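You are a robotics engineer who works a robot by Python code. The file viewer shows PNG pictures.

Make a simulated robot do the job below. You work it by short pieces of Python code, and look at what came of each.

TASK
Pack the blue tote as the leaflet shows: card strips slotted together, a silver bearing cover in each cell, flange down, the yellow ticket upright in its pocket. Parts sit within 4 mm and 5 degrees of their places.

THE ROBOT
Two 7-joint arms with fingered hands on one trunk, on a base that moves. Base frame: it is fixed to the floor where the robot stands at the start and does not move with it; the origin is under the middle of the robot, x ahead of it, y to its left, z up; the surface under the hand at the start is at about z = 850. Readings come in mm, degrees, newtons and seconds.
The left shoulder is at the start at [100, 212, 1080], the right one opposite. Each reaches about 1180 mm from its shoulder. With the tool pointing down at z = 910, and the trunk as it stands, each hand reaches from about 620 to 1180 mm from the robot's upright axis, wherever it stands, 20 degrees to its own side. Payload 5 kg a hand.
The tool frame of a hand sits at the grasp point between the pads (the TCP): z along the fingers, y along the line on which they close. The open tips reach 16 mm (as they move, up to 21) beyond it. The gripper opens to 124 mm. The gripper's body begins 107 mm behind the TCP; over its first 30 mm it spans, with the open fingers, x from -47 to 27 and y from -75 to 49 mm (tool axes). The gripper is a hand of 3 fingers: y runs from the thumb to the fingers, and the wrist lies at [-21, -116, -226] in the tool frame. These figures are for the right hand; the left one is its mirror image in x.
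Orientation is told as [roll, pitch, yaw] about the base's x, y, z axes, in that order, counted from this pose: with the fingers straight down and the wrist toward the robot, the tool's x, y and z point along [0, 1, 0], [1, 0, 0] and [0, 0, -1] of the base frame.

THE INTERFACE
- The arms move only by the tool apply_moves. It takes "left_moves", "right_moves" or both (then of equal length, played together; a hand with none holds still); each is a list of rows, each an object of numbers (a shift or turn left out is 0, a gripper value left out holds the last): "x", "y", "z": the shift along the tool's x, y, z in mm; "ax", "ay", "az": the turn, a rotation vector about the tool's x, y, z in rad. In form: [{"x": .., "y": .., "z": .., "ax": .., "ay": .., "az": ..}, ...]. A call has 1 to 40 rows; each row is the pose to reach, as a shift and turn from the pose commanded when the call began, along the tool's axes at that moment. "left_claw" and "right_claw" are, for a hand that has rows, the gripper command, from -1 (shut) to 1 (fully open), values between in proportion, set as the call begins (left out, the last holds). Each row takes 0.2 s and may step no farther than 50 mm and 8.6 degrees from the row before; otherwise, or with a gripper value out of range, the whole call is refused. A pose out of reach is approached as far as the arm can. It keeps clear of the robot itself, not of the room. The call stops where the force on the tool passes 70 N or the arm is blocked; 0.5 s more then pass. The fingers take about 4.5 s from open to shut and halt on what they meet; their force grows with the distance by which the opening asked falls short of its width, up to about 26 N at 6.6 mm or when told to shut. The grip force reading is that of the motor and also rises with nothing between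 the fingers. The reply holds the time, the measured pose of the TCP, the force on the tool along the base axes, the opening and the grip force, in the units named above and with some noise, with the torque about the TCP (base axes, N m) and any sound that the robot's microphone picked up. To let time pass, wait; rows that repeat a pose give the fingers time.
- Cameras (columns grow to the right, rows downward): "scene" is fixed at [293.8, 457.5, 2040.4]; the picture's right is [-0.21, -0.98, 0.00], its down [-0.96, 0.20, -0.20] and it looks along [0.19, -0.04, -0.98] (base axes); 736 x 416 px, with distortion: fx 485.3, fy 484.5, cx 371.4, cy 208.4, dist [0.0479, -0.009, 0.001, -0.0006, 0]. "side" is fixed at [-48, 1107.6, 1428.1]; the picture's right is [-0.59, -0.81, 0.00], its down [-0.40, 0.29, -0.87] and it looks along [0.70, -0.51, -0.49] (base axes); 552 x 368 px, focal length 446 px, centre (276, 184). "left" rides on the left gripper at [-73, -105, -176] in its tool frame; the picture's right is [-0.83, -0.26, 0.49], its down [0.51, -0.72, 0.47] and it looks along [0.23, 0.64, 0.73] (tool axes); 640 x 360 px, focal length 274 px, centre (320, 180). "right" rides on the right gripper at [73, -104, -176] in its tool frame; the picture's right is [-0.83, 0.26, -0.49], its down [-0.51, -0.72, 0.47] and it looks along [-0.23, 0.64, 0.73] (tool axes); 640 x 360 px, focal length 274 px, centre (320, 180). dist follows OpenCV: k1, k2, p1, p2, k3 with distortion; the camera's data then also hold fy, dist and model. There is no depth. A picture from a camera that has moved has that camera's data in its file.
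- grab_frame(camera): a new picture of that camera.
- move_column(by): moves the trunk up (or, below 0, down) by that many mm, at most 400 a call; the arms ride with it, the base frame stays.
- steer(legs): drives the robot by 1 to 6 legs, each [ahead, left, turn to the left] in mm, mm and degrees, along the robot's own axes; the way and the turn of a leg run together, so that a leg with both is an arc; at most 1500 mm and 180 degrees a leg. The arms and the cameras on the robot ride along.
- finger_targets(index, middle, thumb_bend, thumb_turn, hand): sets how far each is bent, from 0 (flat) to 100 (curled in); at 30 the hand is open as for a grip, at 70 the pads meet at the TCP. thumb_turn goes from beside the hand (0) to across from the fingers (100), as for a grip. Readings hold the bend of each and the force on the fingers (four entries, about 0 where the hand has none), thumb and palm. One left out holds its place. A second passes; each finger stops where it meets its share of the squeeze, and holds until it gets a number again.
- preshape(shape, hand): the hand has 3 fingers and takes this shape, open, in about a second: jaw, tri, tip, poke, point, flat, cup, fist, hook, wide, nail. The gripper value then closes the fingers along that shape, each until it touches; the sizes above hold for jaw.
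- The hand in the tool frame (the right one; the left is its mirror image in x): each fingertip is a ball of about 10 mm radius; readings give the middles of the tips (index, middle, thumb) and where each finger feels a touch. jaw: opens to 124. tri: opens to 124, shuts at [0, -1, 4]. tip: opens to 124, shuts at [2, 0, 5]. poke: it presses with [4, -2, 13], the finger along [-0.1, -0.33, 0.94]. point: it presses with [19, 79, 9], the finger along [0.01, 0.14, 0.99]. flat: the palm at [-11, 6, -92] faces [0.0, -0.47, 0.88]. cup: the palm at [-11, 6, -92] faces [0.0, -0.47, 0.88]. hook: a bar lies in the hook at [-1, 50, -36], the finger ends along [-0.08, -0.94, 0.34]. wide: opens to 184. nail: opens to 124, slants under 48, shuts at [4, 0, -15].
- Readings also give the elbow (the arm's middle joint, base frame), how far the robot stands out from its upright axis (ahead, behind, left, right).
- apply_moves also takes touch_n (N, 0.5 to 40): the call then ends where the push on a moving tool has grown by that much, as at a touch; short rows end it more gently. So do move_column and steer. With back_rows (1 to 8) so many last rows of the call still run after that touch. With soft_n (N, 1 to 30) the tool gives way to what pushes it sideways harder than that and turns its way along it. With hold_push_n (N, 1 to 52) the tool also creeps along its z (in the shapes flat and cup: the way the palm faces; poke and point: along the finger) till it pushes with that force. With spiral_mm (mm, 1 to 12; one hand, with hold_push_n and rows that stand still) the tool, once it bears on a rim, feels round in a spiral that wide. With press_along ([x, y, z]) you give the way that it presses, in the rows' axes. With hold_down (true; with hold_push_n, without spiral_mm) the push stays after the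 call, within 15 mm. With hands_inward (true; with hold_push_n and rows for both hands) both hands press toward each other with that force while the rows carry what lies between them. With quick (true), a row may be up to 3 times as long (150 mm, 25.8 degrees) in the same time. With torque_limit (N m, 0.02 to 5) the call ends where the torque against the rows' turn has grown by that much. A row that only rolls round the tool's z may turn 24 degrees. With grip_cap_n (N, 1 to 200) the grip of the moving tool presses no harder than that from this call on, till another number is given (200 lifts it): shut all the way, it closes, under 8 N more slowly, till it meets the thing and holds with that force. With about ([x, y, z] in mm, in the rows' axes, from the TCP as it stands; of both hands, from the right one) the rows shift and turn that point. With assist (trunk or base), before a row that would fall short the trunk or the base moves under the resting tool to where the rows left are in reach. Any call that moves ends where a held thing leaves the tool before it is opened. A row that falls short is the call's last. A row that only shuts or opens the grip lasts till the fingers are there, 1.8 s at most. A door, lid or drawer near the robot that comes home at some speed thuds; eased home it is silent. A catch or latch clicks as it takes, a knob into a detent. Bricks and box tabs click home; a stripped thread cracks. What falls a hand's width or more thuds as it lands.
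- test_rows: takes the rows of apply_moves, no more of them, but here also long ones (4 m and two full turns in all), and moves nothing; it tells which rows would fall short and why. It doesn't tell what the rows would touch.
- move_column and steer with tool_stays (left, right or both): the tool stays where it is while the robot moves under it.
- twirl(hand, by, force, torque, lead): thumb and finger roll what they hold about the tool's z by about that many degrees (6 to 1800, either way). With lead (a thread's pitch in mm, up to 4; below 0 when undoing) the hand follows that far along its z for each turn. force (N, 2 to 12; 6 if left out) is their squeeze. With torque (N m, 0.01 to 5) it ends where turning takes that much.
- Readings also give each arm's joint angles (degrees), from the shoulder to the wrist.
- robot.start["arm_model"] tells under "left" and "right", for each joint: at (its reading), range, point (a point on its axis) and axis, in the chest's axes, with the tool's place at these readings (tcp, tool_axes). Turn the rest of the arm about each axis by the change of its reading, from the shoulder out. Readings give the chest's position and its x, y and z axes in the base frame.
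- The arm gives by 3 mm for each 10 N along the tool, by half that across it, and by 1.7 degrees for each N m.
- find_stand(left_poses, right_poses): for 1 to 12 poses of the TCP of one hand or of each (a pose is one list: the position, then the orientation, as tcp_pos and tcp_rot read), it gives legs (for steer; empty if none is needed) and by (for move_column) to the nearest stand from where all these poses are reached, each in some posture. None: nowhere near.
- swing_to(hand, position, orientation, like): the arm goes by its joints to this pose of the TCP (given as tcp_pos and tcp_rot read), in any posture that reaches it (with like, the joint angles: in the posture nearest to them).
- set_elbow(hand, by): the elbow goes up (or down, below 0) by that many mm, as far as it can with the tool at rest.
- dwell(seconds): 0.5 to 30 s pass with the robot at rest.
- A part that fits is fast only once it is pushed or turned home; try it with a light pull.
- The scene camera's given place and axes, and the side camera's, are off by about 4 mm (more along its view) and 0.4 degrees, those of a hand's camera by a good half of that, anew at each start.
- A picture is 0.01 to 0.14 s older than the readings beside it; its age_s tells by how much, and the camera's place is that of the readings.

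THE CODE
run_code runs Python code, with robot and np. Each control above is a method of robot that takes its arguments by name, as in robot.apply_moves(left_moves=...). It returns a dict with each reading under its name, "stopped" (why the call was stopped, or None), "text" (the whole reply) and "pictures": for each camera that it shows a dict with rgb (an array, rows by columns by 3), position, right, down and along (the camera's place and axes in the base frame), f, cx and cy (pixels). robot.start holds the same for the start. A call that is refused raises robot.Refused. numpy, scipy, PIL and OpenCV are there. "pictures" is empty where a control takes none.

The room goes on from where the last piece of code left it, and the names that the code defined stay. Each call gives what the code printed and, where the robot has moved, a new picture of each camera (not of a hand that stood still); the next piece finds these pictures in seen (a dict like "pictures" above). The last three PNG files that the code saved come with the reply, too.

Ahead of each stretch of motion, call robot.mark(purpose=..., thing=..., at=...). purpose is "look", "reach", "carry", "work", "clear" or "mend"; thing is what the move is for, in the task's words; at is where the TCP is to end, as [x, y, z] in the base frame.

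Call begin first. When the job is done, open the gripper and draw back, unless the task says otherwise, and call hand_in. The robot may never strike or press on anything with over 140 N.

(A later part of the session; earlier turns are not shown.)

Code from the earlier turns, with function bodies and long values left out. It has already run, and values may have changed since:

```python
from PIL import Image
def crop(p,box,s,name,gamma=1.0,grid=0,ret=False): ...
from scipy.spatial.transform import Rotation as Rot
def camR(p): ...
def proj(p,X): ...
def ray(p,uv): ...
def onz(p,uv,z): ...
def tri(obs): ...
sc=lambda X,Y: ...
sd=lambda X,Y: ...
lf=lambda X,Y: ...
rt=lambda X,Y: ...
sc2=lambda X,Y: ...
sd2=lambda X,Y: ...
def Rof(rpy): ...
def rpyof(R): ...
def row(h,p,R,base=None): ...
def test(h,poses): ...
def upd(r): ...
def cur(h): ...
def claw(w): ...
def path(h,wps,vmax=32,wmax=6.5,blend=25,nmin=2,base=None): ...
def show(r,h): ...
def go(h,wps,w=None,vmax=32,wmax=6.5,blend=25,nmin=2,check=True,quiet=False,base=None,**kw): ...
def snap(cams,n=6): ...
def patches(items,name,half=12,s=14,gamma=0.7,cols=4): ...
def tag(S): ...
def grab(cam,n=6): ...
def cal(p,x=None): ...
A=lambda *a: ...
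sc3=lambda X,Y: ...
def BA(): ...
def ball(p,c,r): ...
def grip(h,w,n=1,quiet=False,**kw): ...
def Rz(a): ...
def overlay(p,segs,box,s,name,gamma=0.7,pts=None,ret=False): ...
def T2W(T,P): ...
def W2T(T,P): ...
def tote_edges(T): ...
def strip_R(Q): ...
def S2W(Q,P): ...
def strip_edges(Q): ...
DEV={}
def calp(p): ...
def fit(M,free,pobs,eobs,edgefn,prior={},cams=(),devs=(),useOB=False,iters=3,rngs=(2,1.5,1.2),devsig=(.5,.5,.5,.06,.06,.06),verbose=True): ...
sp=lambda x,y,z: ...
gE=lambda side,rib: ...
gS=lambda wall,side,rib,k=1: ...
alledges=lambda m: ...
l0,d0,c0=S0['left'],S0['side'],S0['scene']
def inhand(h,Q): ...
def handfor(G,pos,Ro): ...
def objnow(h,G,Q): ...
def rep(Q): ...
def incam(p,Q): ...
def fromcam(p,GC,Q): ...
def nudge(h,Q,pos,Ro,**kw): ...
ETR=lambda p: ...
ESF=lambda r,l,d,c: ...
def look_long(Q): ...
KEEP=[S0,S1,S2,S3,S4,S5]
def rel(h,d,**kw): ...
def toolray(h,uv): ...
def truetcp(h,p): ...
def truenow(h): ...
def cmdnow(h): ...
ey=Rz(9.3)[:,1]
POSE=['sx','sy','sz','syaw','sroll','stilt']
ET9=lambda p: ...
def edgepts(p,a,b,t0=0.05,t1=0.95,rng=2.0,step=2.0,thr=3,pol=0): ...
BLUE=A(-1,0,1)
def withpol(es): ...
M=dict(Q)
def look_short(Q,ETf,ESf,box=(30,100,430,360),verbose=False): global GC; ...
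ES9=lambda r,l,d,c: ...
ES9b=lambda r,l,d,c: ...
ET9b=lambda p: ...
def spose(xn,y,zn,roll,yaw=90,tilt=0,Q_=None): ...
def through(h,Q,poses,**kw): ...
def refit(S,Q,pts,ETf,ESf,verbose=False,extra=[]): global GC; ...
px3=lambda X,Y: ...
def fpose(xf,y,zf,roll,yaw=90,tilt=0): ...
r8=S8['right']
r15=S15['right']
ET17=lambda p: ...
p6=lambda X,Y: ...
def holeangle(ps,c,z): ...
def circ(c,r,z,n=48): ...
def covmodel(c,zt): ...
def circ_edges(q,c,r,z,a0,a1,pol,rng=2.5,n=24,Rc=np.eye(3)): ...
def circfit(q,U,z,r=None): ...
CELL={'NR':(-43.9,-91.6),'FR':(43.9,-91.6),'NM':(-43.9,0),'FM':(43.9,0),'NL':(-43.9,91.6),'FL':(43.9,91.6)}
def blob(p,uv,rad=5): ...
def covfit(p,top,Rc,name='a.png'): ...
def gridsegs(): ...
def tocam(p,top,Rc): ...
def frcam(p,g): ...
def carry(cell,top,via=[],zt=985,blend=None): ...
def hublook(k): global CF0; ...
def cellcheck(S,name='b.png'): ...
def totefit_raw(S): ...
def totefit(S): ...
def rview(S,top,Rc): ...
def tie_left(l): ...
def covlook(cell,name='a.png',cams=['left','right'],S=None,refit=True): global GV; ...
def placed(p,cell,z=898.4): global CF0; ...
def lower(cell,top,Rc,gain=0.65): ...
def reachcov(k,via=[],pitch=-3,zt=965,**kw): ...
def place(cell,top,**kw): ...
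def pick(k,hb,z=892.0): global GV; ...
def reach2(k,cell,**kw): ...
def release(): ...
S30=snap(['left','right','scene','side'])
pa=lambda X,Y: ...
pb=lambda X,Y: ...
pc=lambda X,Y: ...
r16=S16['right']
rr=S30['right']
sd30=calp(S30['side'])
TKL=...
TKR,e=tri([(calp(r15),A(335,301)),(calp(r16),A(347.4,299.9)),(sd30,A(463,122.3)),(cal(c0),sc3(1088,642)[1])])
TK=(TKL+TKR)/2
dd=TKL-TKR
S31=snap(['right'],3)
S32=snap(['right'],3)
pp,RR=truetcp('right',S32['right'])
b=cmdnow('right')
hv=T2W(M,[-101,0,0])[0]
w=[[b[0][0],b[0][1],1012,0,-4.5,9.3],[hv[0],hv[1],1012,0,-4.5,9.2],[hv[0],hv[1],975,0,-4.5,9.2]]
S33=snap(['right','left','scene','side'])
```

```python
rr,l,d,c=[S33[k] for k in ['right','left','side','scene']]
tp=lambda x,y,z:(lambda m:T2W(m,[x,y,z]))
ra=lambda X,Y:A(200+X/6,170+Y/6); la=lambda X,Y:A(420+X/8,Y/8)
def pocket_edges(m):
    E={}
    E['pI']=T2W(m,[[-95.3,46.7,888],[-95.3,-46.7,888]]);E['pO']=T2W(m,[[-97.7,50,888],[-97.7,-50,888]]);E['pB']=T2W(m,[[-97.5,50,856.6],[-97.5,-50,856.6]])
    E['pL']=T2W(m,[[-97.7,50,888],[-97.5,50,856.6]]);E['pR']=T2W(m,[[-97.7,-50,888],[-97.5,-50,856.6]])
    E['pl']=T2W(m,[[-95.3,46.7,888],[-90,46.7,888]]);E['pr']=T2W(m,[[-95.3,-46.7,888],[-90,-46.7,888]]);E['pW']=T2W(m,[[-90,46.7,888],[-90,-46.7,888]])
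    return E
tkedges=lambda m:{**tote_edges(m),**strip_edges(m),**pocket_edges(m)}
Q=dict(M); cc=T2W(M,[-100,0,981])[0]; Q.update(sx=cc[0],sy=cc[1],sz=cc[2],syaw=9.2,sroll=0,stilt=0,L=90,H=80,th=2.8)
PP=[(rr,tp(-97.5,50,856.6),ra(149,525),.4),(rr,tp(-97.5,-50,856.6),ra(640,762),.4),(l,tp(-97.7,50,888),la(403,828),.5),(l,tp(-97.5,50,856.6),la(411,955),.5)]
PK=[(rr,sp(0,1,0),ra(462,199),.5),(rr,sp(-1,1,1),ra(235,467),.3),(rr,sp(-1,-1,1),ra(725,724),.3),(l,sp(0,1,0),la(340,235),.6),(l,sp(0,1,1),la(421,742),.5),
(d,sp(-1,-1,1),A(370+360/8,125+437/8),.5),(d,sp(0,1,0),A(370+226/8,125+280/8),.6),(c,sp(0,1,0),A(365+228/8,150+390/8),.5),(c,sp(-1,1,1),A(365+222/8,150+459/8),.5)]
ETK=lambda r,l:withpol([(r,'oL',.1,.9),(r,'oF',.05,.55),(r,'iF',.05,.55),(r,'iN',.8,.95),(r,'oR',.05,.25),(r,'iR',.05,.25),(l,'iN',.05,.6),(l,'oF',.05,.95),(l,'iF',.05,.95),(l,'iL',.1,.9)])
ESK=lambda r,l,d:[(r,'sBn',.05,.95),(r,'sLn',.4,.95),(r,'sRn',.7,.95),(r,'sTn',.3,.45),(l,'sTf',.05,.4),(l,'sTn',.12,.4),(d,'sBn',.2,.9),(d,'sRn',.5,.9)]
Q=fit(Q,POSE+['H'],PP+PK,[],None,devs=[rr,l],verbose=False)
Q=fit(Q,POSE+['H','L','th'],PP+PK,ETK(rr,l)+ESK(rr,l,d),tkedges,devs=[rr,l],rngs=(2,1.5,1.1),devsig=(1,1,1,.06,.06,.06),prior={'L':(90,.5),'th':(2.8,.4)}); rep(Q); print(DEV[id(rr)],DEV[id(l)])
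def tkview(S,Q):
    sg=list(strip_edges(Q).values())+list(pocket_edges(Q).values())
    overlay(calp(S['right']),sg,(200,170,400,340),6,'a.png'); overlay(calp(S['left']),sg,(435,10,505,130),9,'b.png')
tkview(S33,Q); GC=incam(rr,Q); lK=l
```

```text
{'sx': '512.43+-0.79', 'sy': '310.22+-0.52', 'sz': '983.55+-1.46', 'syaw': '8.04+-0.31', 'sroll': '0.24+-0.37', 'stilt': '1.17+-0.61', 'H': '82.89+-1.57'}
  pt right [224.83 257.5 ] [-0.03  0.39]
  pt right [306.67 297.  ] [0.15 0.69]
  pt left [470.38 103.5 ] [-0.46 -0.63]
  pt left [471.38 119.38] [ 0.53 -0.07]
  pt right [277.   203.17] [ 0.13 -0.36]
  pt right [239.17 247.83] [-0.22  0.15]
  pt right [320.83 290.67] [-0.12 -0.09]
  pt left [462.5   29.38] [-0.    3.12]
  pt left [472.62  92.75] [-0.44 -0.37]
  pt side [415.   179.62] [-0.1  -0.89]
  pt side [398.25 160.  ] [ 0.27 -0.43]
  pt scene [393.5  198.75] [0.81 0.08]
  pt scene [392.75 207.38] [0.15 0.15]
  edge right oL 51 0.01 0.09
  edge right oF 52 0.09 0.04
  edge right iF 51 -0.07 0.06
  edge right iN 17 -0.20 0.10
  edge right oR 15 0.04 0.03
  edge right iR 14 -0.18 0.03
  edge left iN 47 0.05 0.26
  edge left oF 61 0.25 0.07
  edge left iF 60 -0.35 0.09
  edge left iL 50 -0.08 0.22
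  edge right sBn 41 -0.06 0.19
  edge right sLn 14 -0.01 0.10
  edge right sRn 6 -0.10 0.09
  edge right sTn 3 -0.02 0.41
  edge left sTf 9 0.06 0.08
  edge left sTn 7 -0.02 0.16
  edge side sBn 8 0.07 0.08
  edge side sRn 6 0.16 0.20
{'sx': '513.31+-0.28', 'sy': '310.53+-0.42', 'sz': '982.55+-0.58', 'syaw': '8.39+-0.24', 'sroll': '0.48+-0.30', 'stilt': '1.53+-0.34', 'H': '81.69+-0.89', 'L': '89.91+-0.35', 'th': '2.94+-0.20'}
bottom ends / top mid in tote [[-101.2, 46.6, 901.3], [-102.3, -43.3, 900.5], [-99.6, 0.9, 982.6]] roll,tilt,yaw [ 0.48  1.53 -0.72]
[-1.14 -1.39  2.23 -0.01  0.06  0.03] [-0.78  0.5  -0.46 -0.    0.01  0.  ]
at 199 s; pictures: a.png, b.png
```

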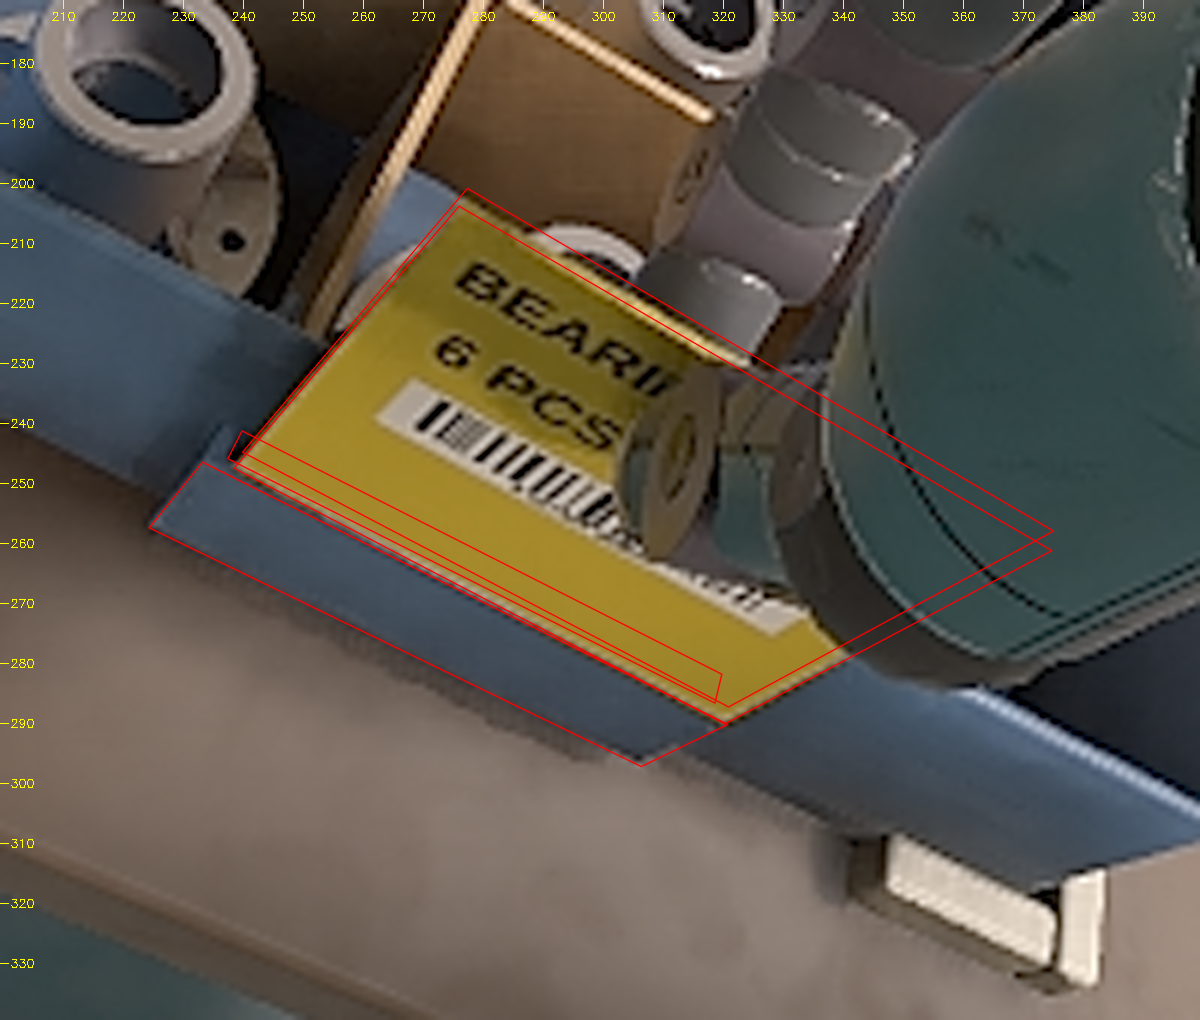

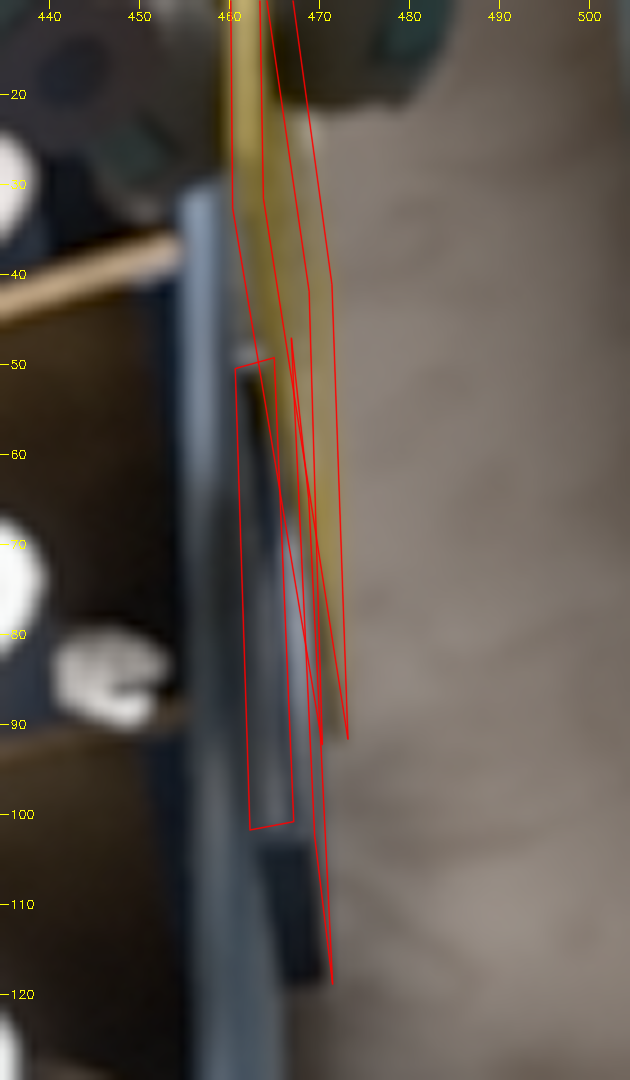

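```python
def kpose(x,y,z,tilt,roll=0):
    Ro=Rz(M['yaw'])@Rot.from_euler('xy',[roll,tilt],degrees=True).as_matrix()
    return T2W(M,[x,y,z])[0]-Ro@A(0,0,-Q['H']),Ro
r=through('right',Q,[kpose(-93,0.2,896,-1),kpose(-92,0.2,891.5,-1)],vmax=4,wmax=1.2,blend=3,check=False)
def look_tk(Q,esk=None):
    global GC
    S=snap(['right','left','scene','side'],4); KEEP.append(S); rr,l,d,c=[S[k] for k in ['right','left','side','scene']]
    DEV[id(l)]=DEV[id(lK)]
    PP=[(l,tp(-97.7,50,888),la(403,828),.5),(l,tp(-97.5,50,856.6),la(411,955),.5)]
    DEV[id(rr)]=DEV[id(S33['right'])]*0.6
    EP=[(rr,'pB',.05,.95,(BLUE,A(0,0,1))),(rr,'pL',.6,.95,(BLUE,-ey))]
    fit(dict(Q),[],PP,ETK(rr,l)+EP,tkedges,devs=[rr,l],rngs=(2.5,1.6,1.2),devsig=(1,1,1,.06,.06,.06),verbose=False)
    Q=fromcam(rr,GC,Q); rep(Q)
    Q=fit(Q,POSE,[],(esk or ESK)(rr,l,d),tkedges,rngs=(2.2,1.5,1.1),prior={k:(Q[k],.8) for k in POSE},verbose=False); rep(Q); print(DEV[id(rr)],DEV[id(l)])
    GC=incam(rr,Q); tkview(S,Q); return S,Q
S34,Q=look_tk(Q)
Image.fromarray(np.hstack([crop(S34['right'],b_,14,None,0.5,5,True) for b_ in[(220,225,260,265),(300,265,340,305)]])).save('c.png')
```

```text
t 200.8 stopped: None
   tcp_pos [519.2, 308.8, 966.4]
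   tcp_rot [-0.5, -7.1, 10.0]
   wrist_force [0.4, -0.2, -1.0]
   ft_torque [-0.01, -0.05, -0.02]
   grip_width 0.0
   gripper_force 10.9
   finger forces [5.2, 3.5, 0.1, 0.0, 8.6, 0.0]
   fingertips [[8.9, 9.6, 3.8], [-15.1, 8.8, 4.0], [0.4, -8.7, 3.1]]
   joint angles [148.9, -4.2, -91.1, 114.0, 67.4, -93.1, 109.1]
  * right_touch [[9.2, 1.6, 3.9], [-14.7, 1.0, 3.0], [-0.1, -1.5, 3.6]]
  * right joints allow a turn about the tool's z of [80.0, -260.0]
{}
bottom ends / top mid in tote [[-92.6, 44.2, 891.4], [-92.8, -45.7, 891.3], [-94.3, -0.9, 973.0]] roll,tilt,yaw [ 0.08 -1.11 -0.1 ]
{'sx': '519.18+-0.16', 'sy': '309.64+-0.37', 'sz': '972.08+-0.34', 'syaw': '8.61+-0.22', 'sroll': '-0.15+-0.35', 'stilt': '-1.31+-0.17'}
bottom ends / top mid in tote [[-91.7, 43.8, 890.3], [-92.5, -46.1, 890.5], [-93.9, -0.9, 972.1]] roll,tilt,yaw [-0.15 -1.31 -0.5 ]
[-0.15 -0.3   0.65  0.    0.04  0.14] [-0.85  0.63 -0.74  0.    0.    0.01]
at 201 s; pictures: scene, right, side, a.png, b.png, c.png
```

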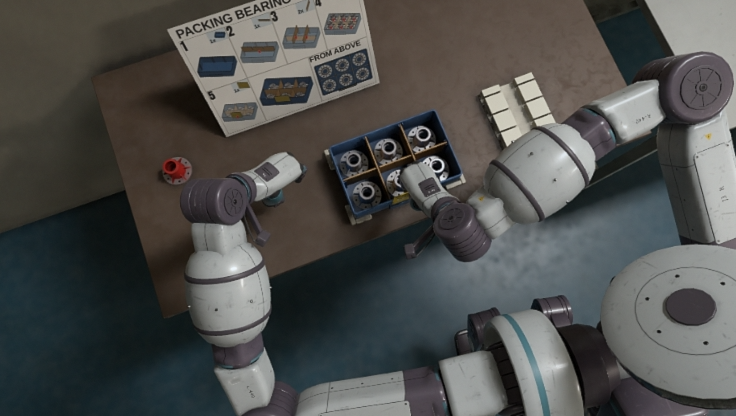

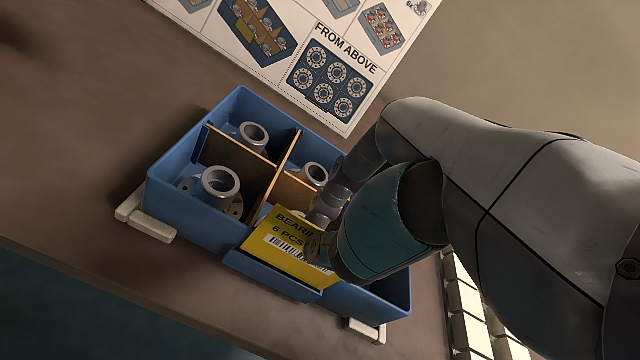

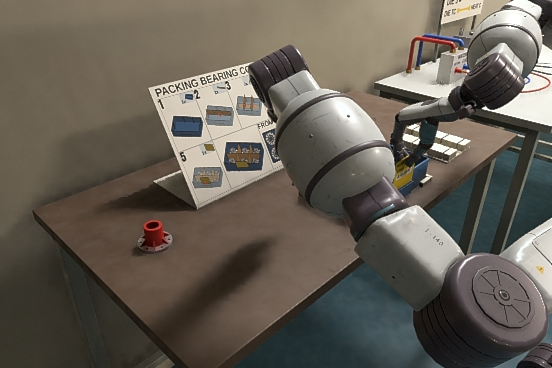

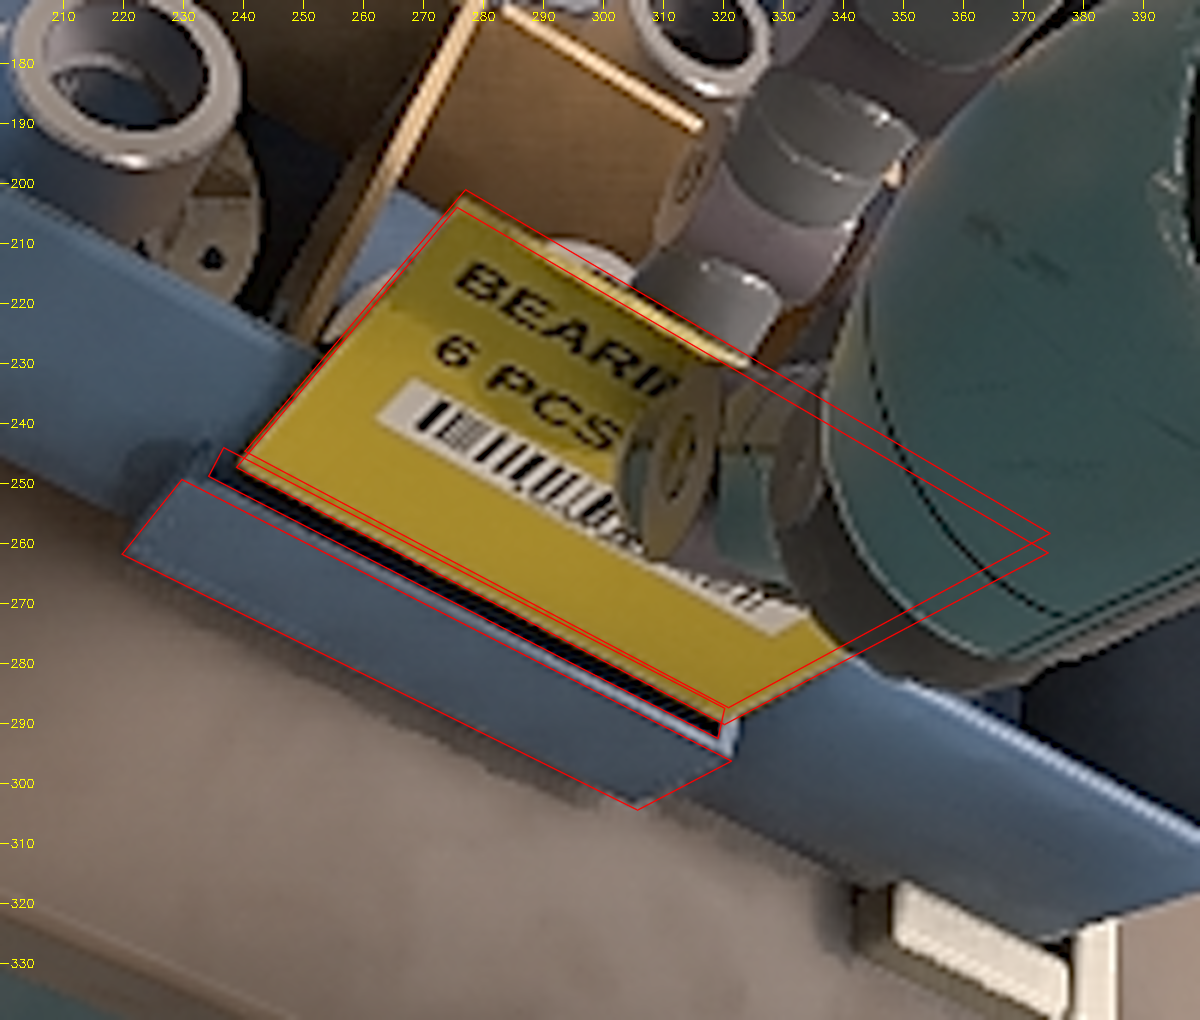

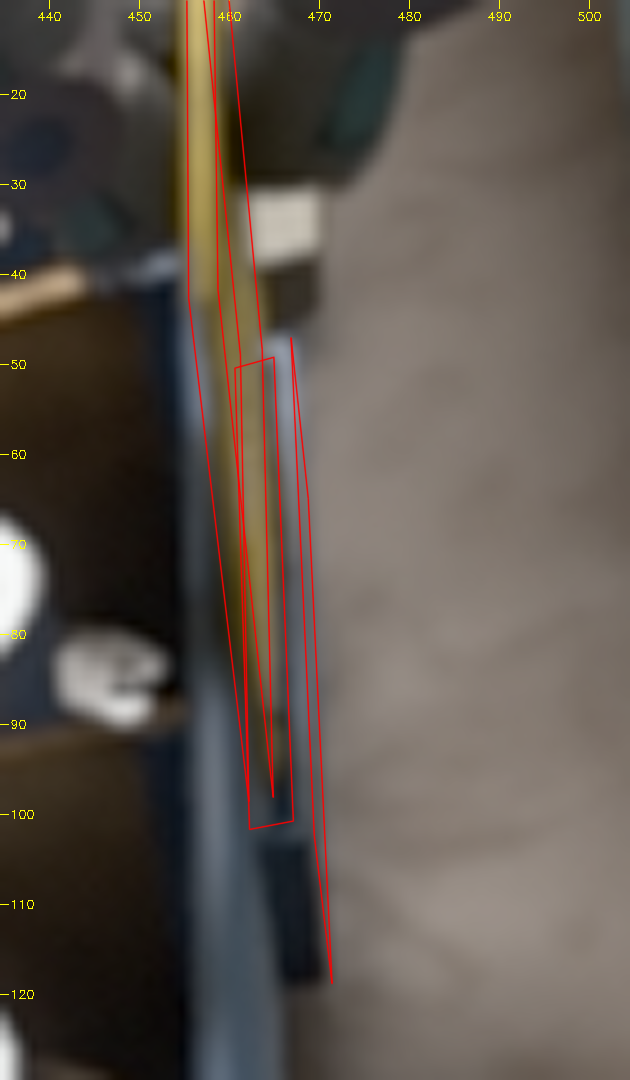

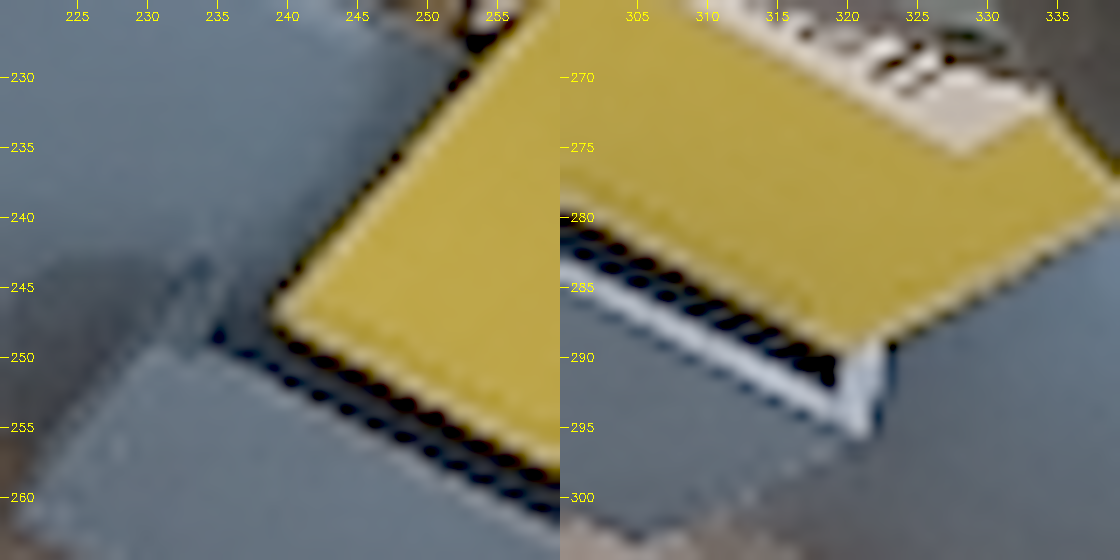

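```python
r=through('right',Q,[kpose(-91.9,-0.2,890,-1.2),kpose(-91.9,-0.2,882,-1.1),kpose(-92.4,-0.2,870,-0.3),kpose(-92.4,-0.2,857,-0.3)],vmax=2.5,wmax=1,blend=[0.5,2,2],check=False,touch_n=2.5)
S35,Q=look_tk(Q,lambda r,l,d:[(r,'sLn',.1,.55),(r,'sTn',.3,.45),(l,'sTf',.05,.4),(l,'sTn',.12,.4),(d,'sRn',.3,.55)])
```

```text
t 204.5 stopped: stopped in row 16 (right hand): the force on the tool changed by as much as was asked; the commanded pose now lies on the row's line, as far along as the tool got
   tcp_pos [519.0, 309.3, 935.8]
   tcp_rot [-0.4, -5.9, 10.5]
   wrist_force [-0.5, 0.3, 1.4]
   ft_torque [0.04, 0.04, 0.03]
   grip_width 0.0
   gripper_force 10.5
   finger forces [5.6, 3.7, 0.1, 0.1, 9.6, 0.0]
   fingertips [[8.9, 9.6, 3.8], [-14.9, 7.5, 3.7], [0.7, -9.2, 3.9]]
   joint angles [143.8, -4.3, -91.2, 114.1, 63.7, -94.7, 108.1]
  * right_touch [[9.5, 2.3, 4.3], [-14.7, 1.0, 3.0], [0.2, 0.0, 3.3]]
  * right joints allow a turn about the tool's z of [80.0, -260.0]
  * stopped in row 16 (right hand) the force on the tool changed by as much as was asked; the commanded pose now lies on the row's line, as far along as the tool got
{}
bottom ends / top mid in tote [[-91.7, 44.1, 859.4], [-91.5, -45.8, 859.9], [-91.9, -0.5, 941.3]] roll,tilt,yaw [-0.27 -0.19  0.07]
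{'sx': '521.19+-0.31', 'sy': '310.54+-0.30', 'sz': '941.39+-0.42', 'syaw': '8.24+-0.65', 'sroll': '-0.41+-0.55', 'stilt': '-0.18+-0.79'}
bottom ends / top mid in tote [[-90.9, 44.0, 859.4], [-92.3, -45.9, 860.0], [-91.8, -0.3, 941.4]] roll,tilt,yaw [-0.41 -0.18 -0.87]
[-0.65 -1.19  1.62 -0.01  0.11  0.12] [-0.79  0.48 -0.04  0.02  0.01  0.04]
at 205 s; pictures: scene, right, side, a.png, b.png
```

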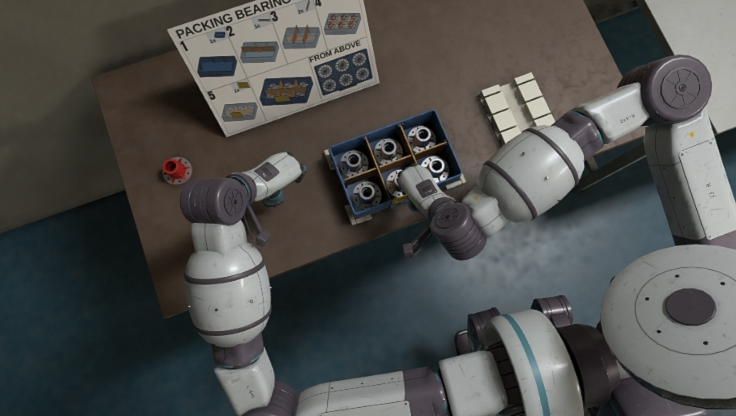

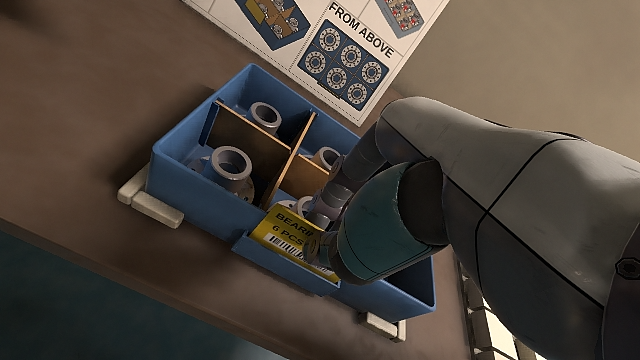

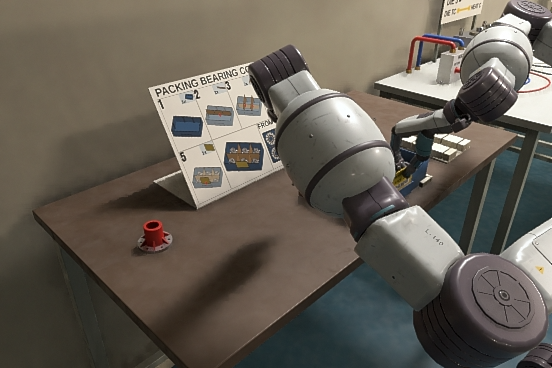

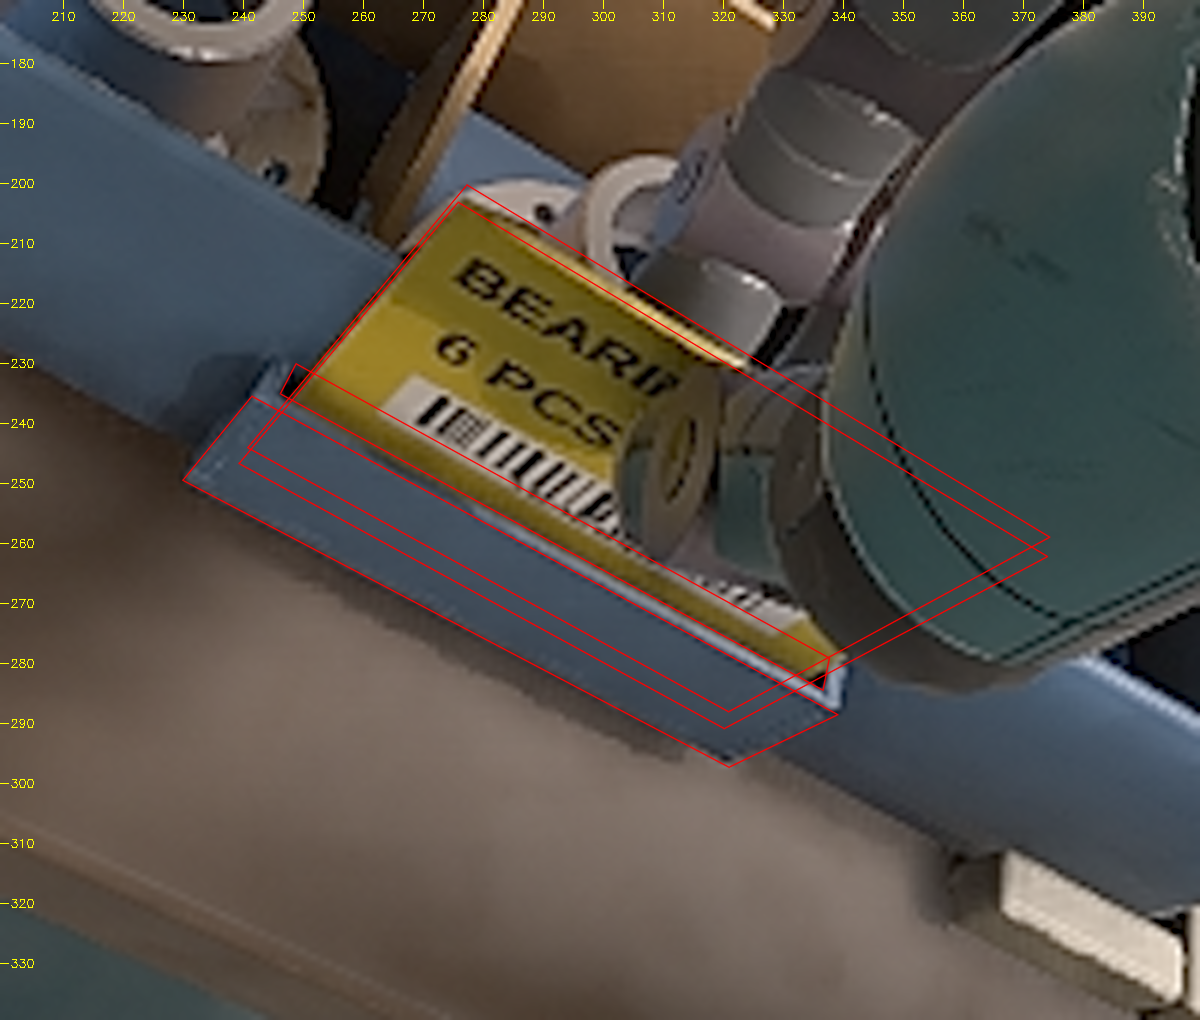

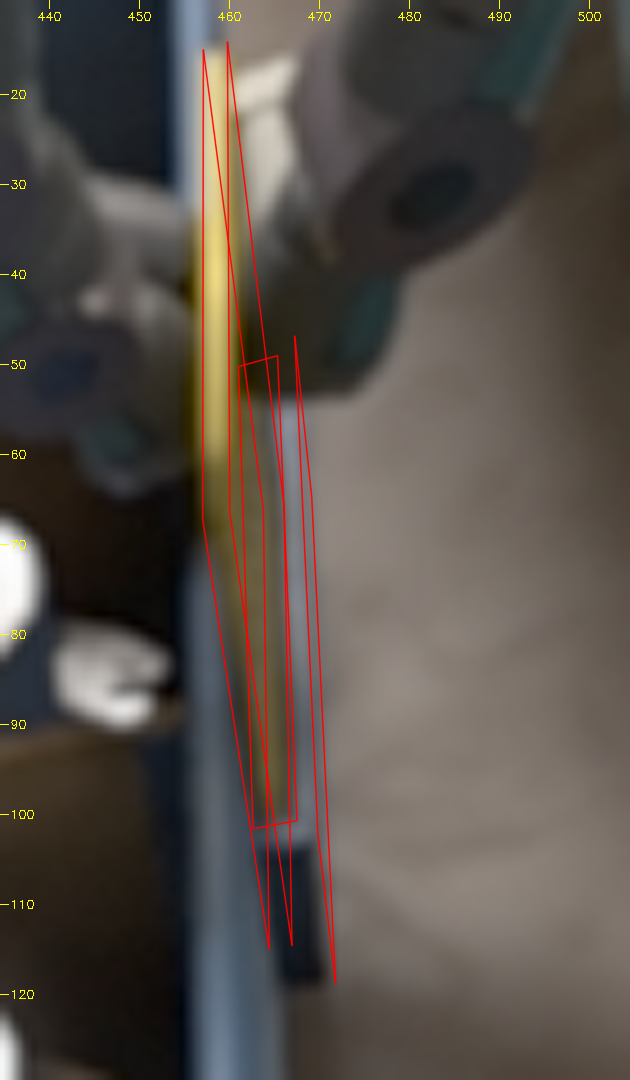

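```python
import inspect
b=cmdnow('right'); print(b)
print(truenow('right'))
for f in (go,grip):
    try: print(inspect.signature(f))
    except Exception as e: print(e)
S=snap(['left','right','scene','side'])
from PIL import Image
Image.fromarray(np.clip(S['right']['rgb'],0,255).astype(np.uint8)).save('r.png')
Image.fromarray(np.clip(S['scene']['rgb'],0,255).astype(np.uint8)).save('s.png')
Image.fromarray(np.clip(S['left']['rgb'],0,255).astype(np.uint8)).save('l.png')
```

```text
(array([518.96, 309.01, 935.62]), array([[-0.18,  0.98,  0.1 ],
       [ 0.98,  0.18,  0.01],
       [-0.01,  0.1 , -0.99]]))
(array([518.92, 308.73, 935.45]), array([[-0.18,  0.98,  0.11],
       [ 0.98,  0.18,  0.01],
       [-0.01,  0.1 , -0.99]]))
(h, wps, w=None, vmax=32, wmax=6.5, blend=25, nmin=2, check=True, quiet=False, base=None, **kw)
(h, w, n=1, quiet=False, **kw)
at 205 s; pictures: r.png, s.png, l.png
```

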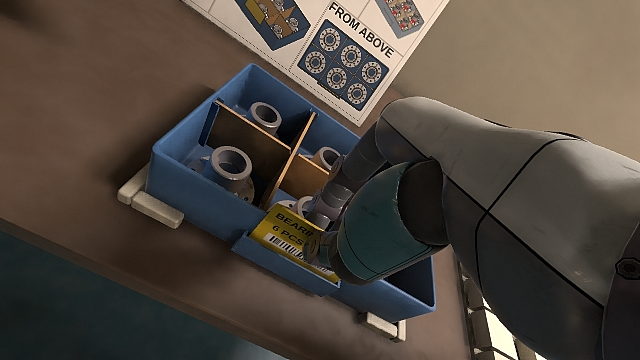

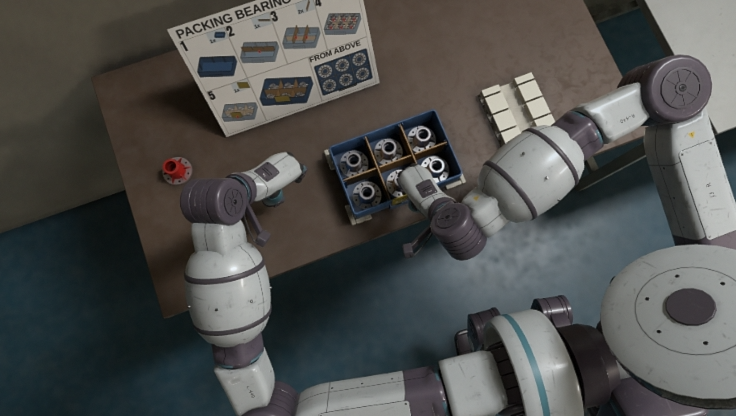

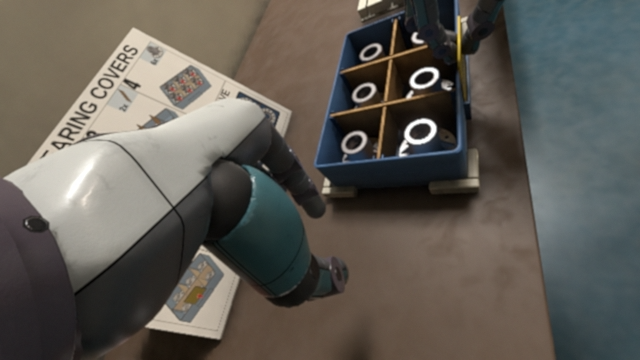

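```python
robot.mark(purpose='clear',thing='yellow ticket',at=[570,110,1070])
r=grip('right',26)
S=snap(['left','right'])
crop(S['left'],(400,0,540,130),6,'a.png',0.6,10)
crop(S['right'],(220,150,400,310),5,'b.png',0.6,20)
```

```text
t 206.0 stopped: None
   tcp_pos [519.0, 309.3, 935.4]
   tcp_rot [-0.4, -6.0, 10.5]
   wrist_force [-0.2, 0.0, -0.8]
   ft_torque [0.0, 0.0, -0.02]
   grip_width 26.0
   gripper_force 0.1
   finger forces [0.0, 0.1, 0.0, 0.0, 0.1, 0.0]
   fingertips [[8.9, 22.0, 4.5], [-15.2, 21.9, 4.4], [0.3, -23.8, 4.2]]
   joint angles [143.8, -4.3, -91.3, 114.1, 63.7, -94.7, 108.1]
  * left_mean force [-0.11, 0.01, -0.06]
  * right_mean force [0.16, 0.13, 0.77]
  * right joints allow a turn about the tool's z of [80.0, -260.0]
at 206 s; pictures: scene, right, side, a.png, b.png
```

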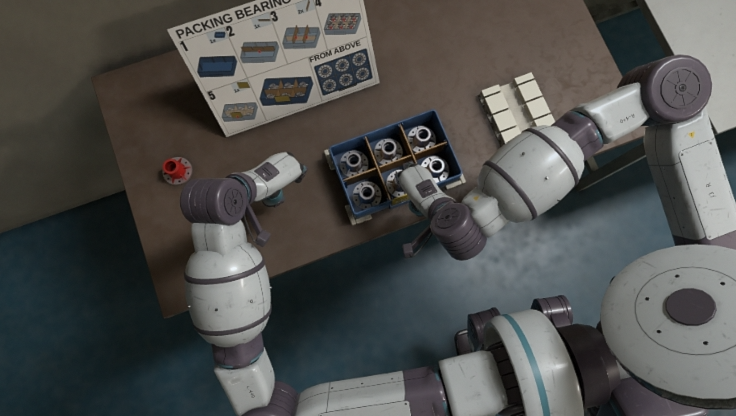

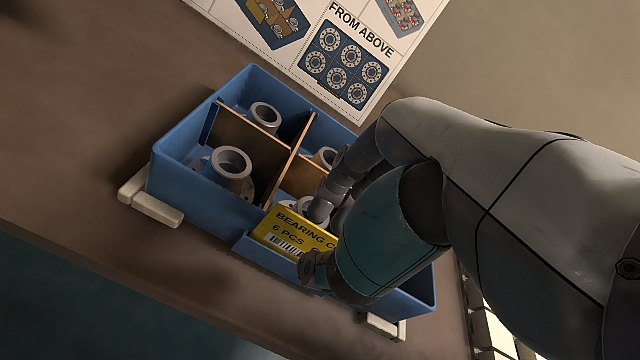

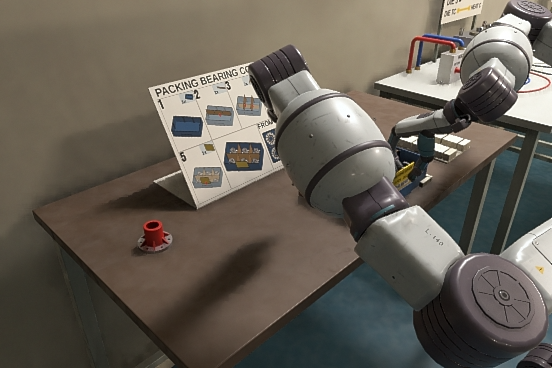

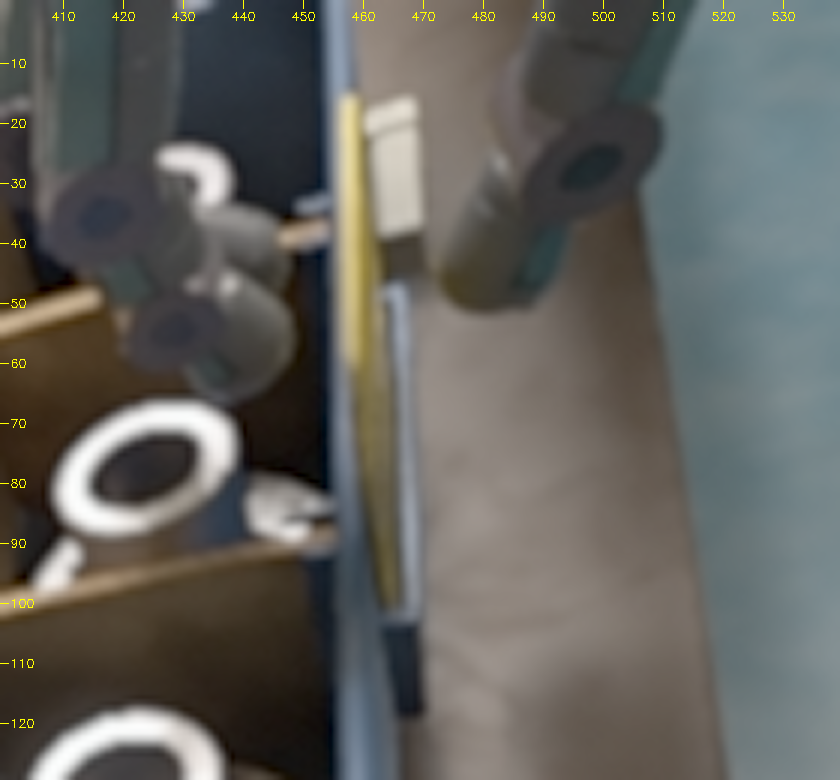

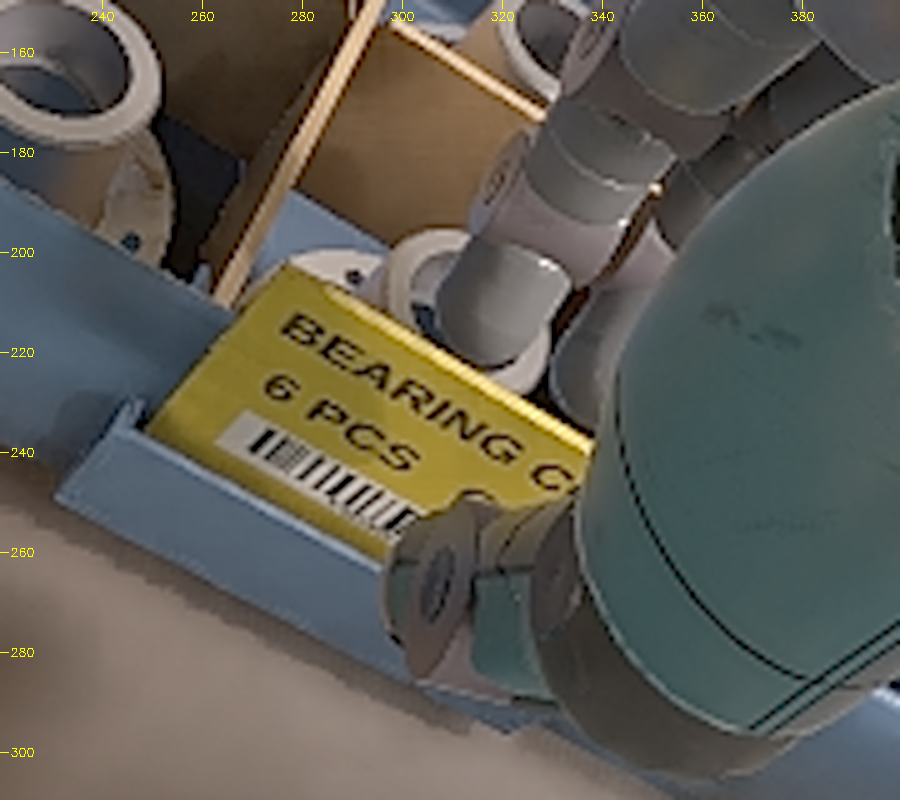

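```python
b=cmdnow('right')
robot.mark(purpose='clear',thing='yellow ticket',at=[580,90,1070])
r=go('right',[[b[0][0],b[0][1],1030,0,-5,10.5],[580,90,1070,0,0,25]],blend=[45],base=b,w=90)
```

```text
t 209.0 stopped: None
   tcp_pos [581.4, 89.9, 1070.2]
   tcp_rot [0.3, -0.4, 24.8]
   wrist_force [0.3, 0.1, -0.6]
   ft_torque [-0.01, 0.0, 0.01]
   grip_width 90.1
   gripper_force 0.1
   finger forces [0.0, 0.1, 0.0, 0.1, 0.0, 0.0]
   fingertips [[8.6, 53.9, 5.0], [-14.4, 53.7, 5.0], [0.0, -55.5, 2.9]]
   joint angles [145.8, 29.2, -78.2, 123.4, 80.2, -85.9, 71.8]
  * right joints allow a turn about the tool's z of [110.0, -220.0]
at 209 s; pictures: scene, right, side
```

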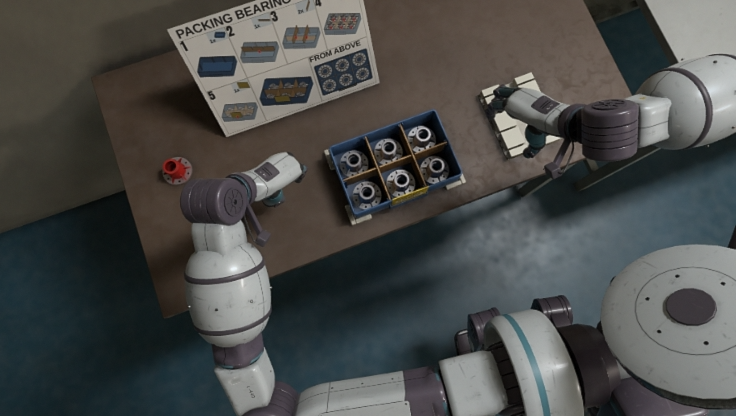

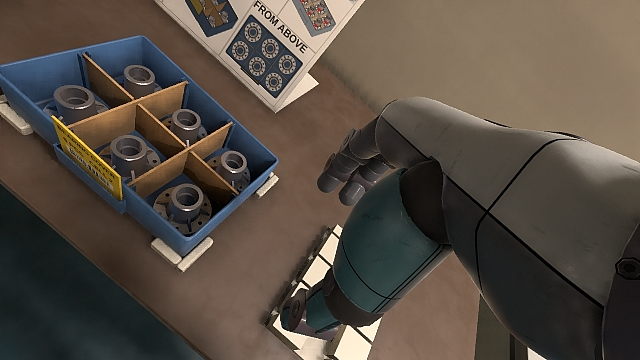

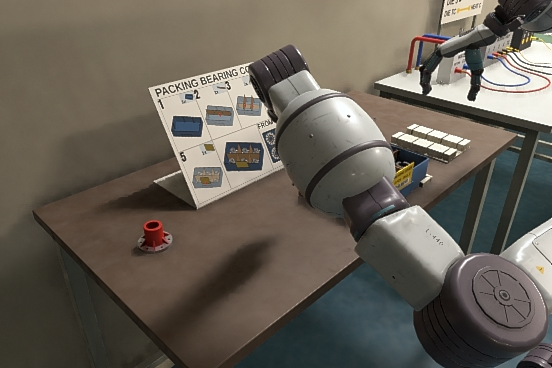

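```python
S=snap(['left','right','scene','side'])
print(CELL)
for cell in CELL:
    try:
        print(cell, placed(S['scene'],cell))
    except Exception as e:
        print(cell,'err',e)
crop(S['scene'],(310,95,480,235),6,'a.png',0.7,20)
crop(S['right'],(0,20,300,280),4,'b.png',0.7,50)
crop(S['left'],(300,0,500,210),5,'c.png',0.7,50)
```

```text
{'NR': (-43.9, -91.6), 'FR': (43.9, -91.6), 'NM': (-43.9, 0), 'FM': (43.9, 0), 'NL': (-43.9, 91.6), 'FL': (43.9, 91.6)}
NR off [ 1.43 -0.98] r 12.64 err 0.13
NR None
FR off [ 0.15 -0.21] r 12.68 err 0.15
FR None
NM off [-1.37  0.73] r 12.59 err 0.10
NM None
FM off [-0.79 -0.19] r 12.70 err 0.11
FM None
NL off [ 0.21 -0.69] r 12.58 err 0.17
NL None
FL off [0.66 0.75] r 12.77 err 0.16
FL None
at 209 s; pictures: a.png, b.png, c.png
```

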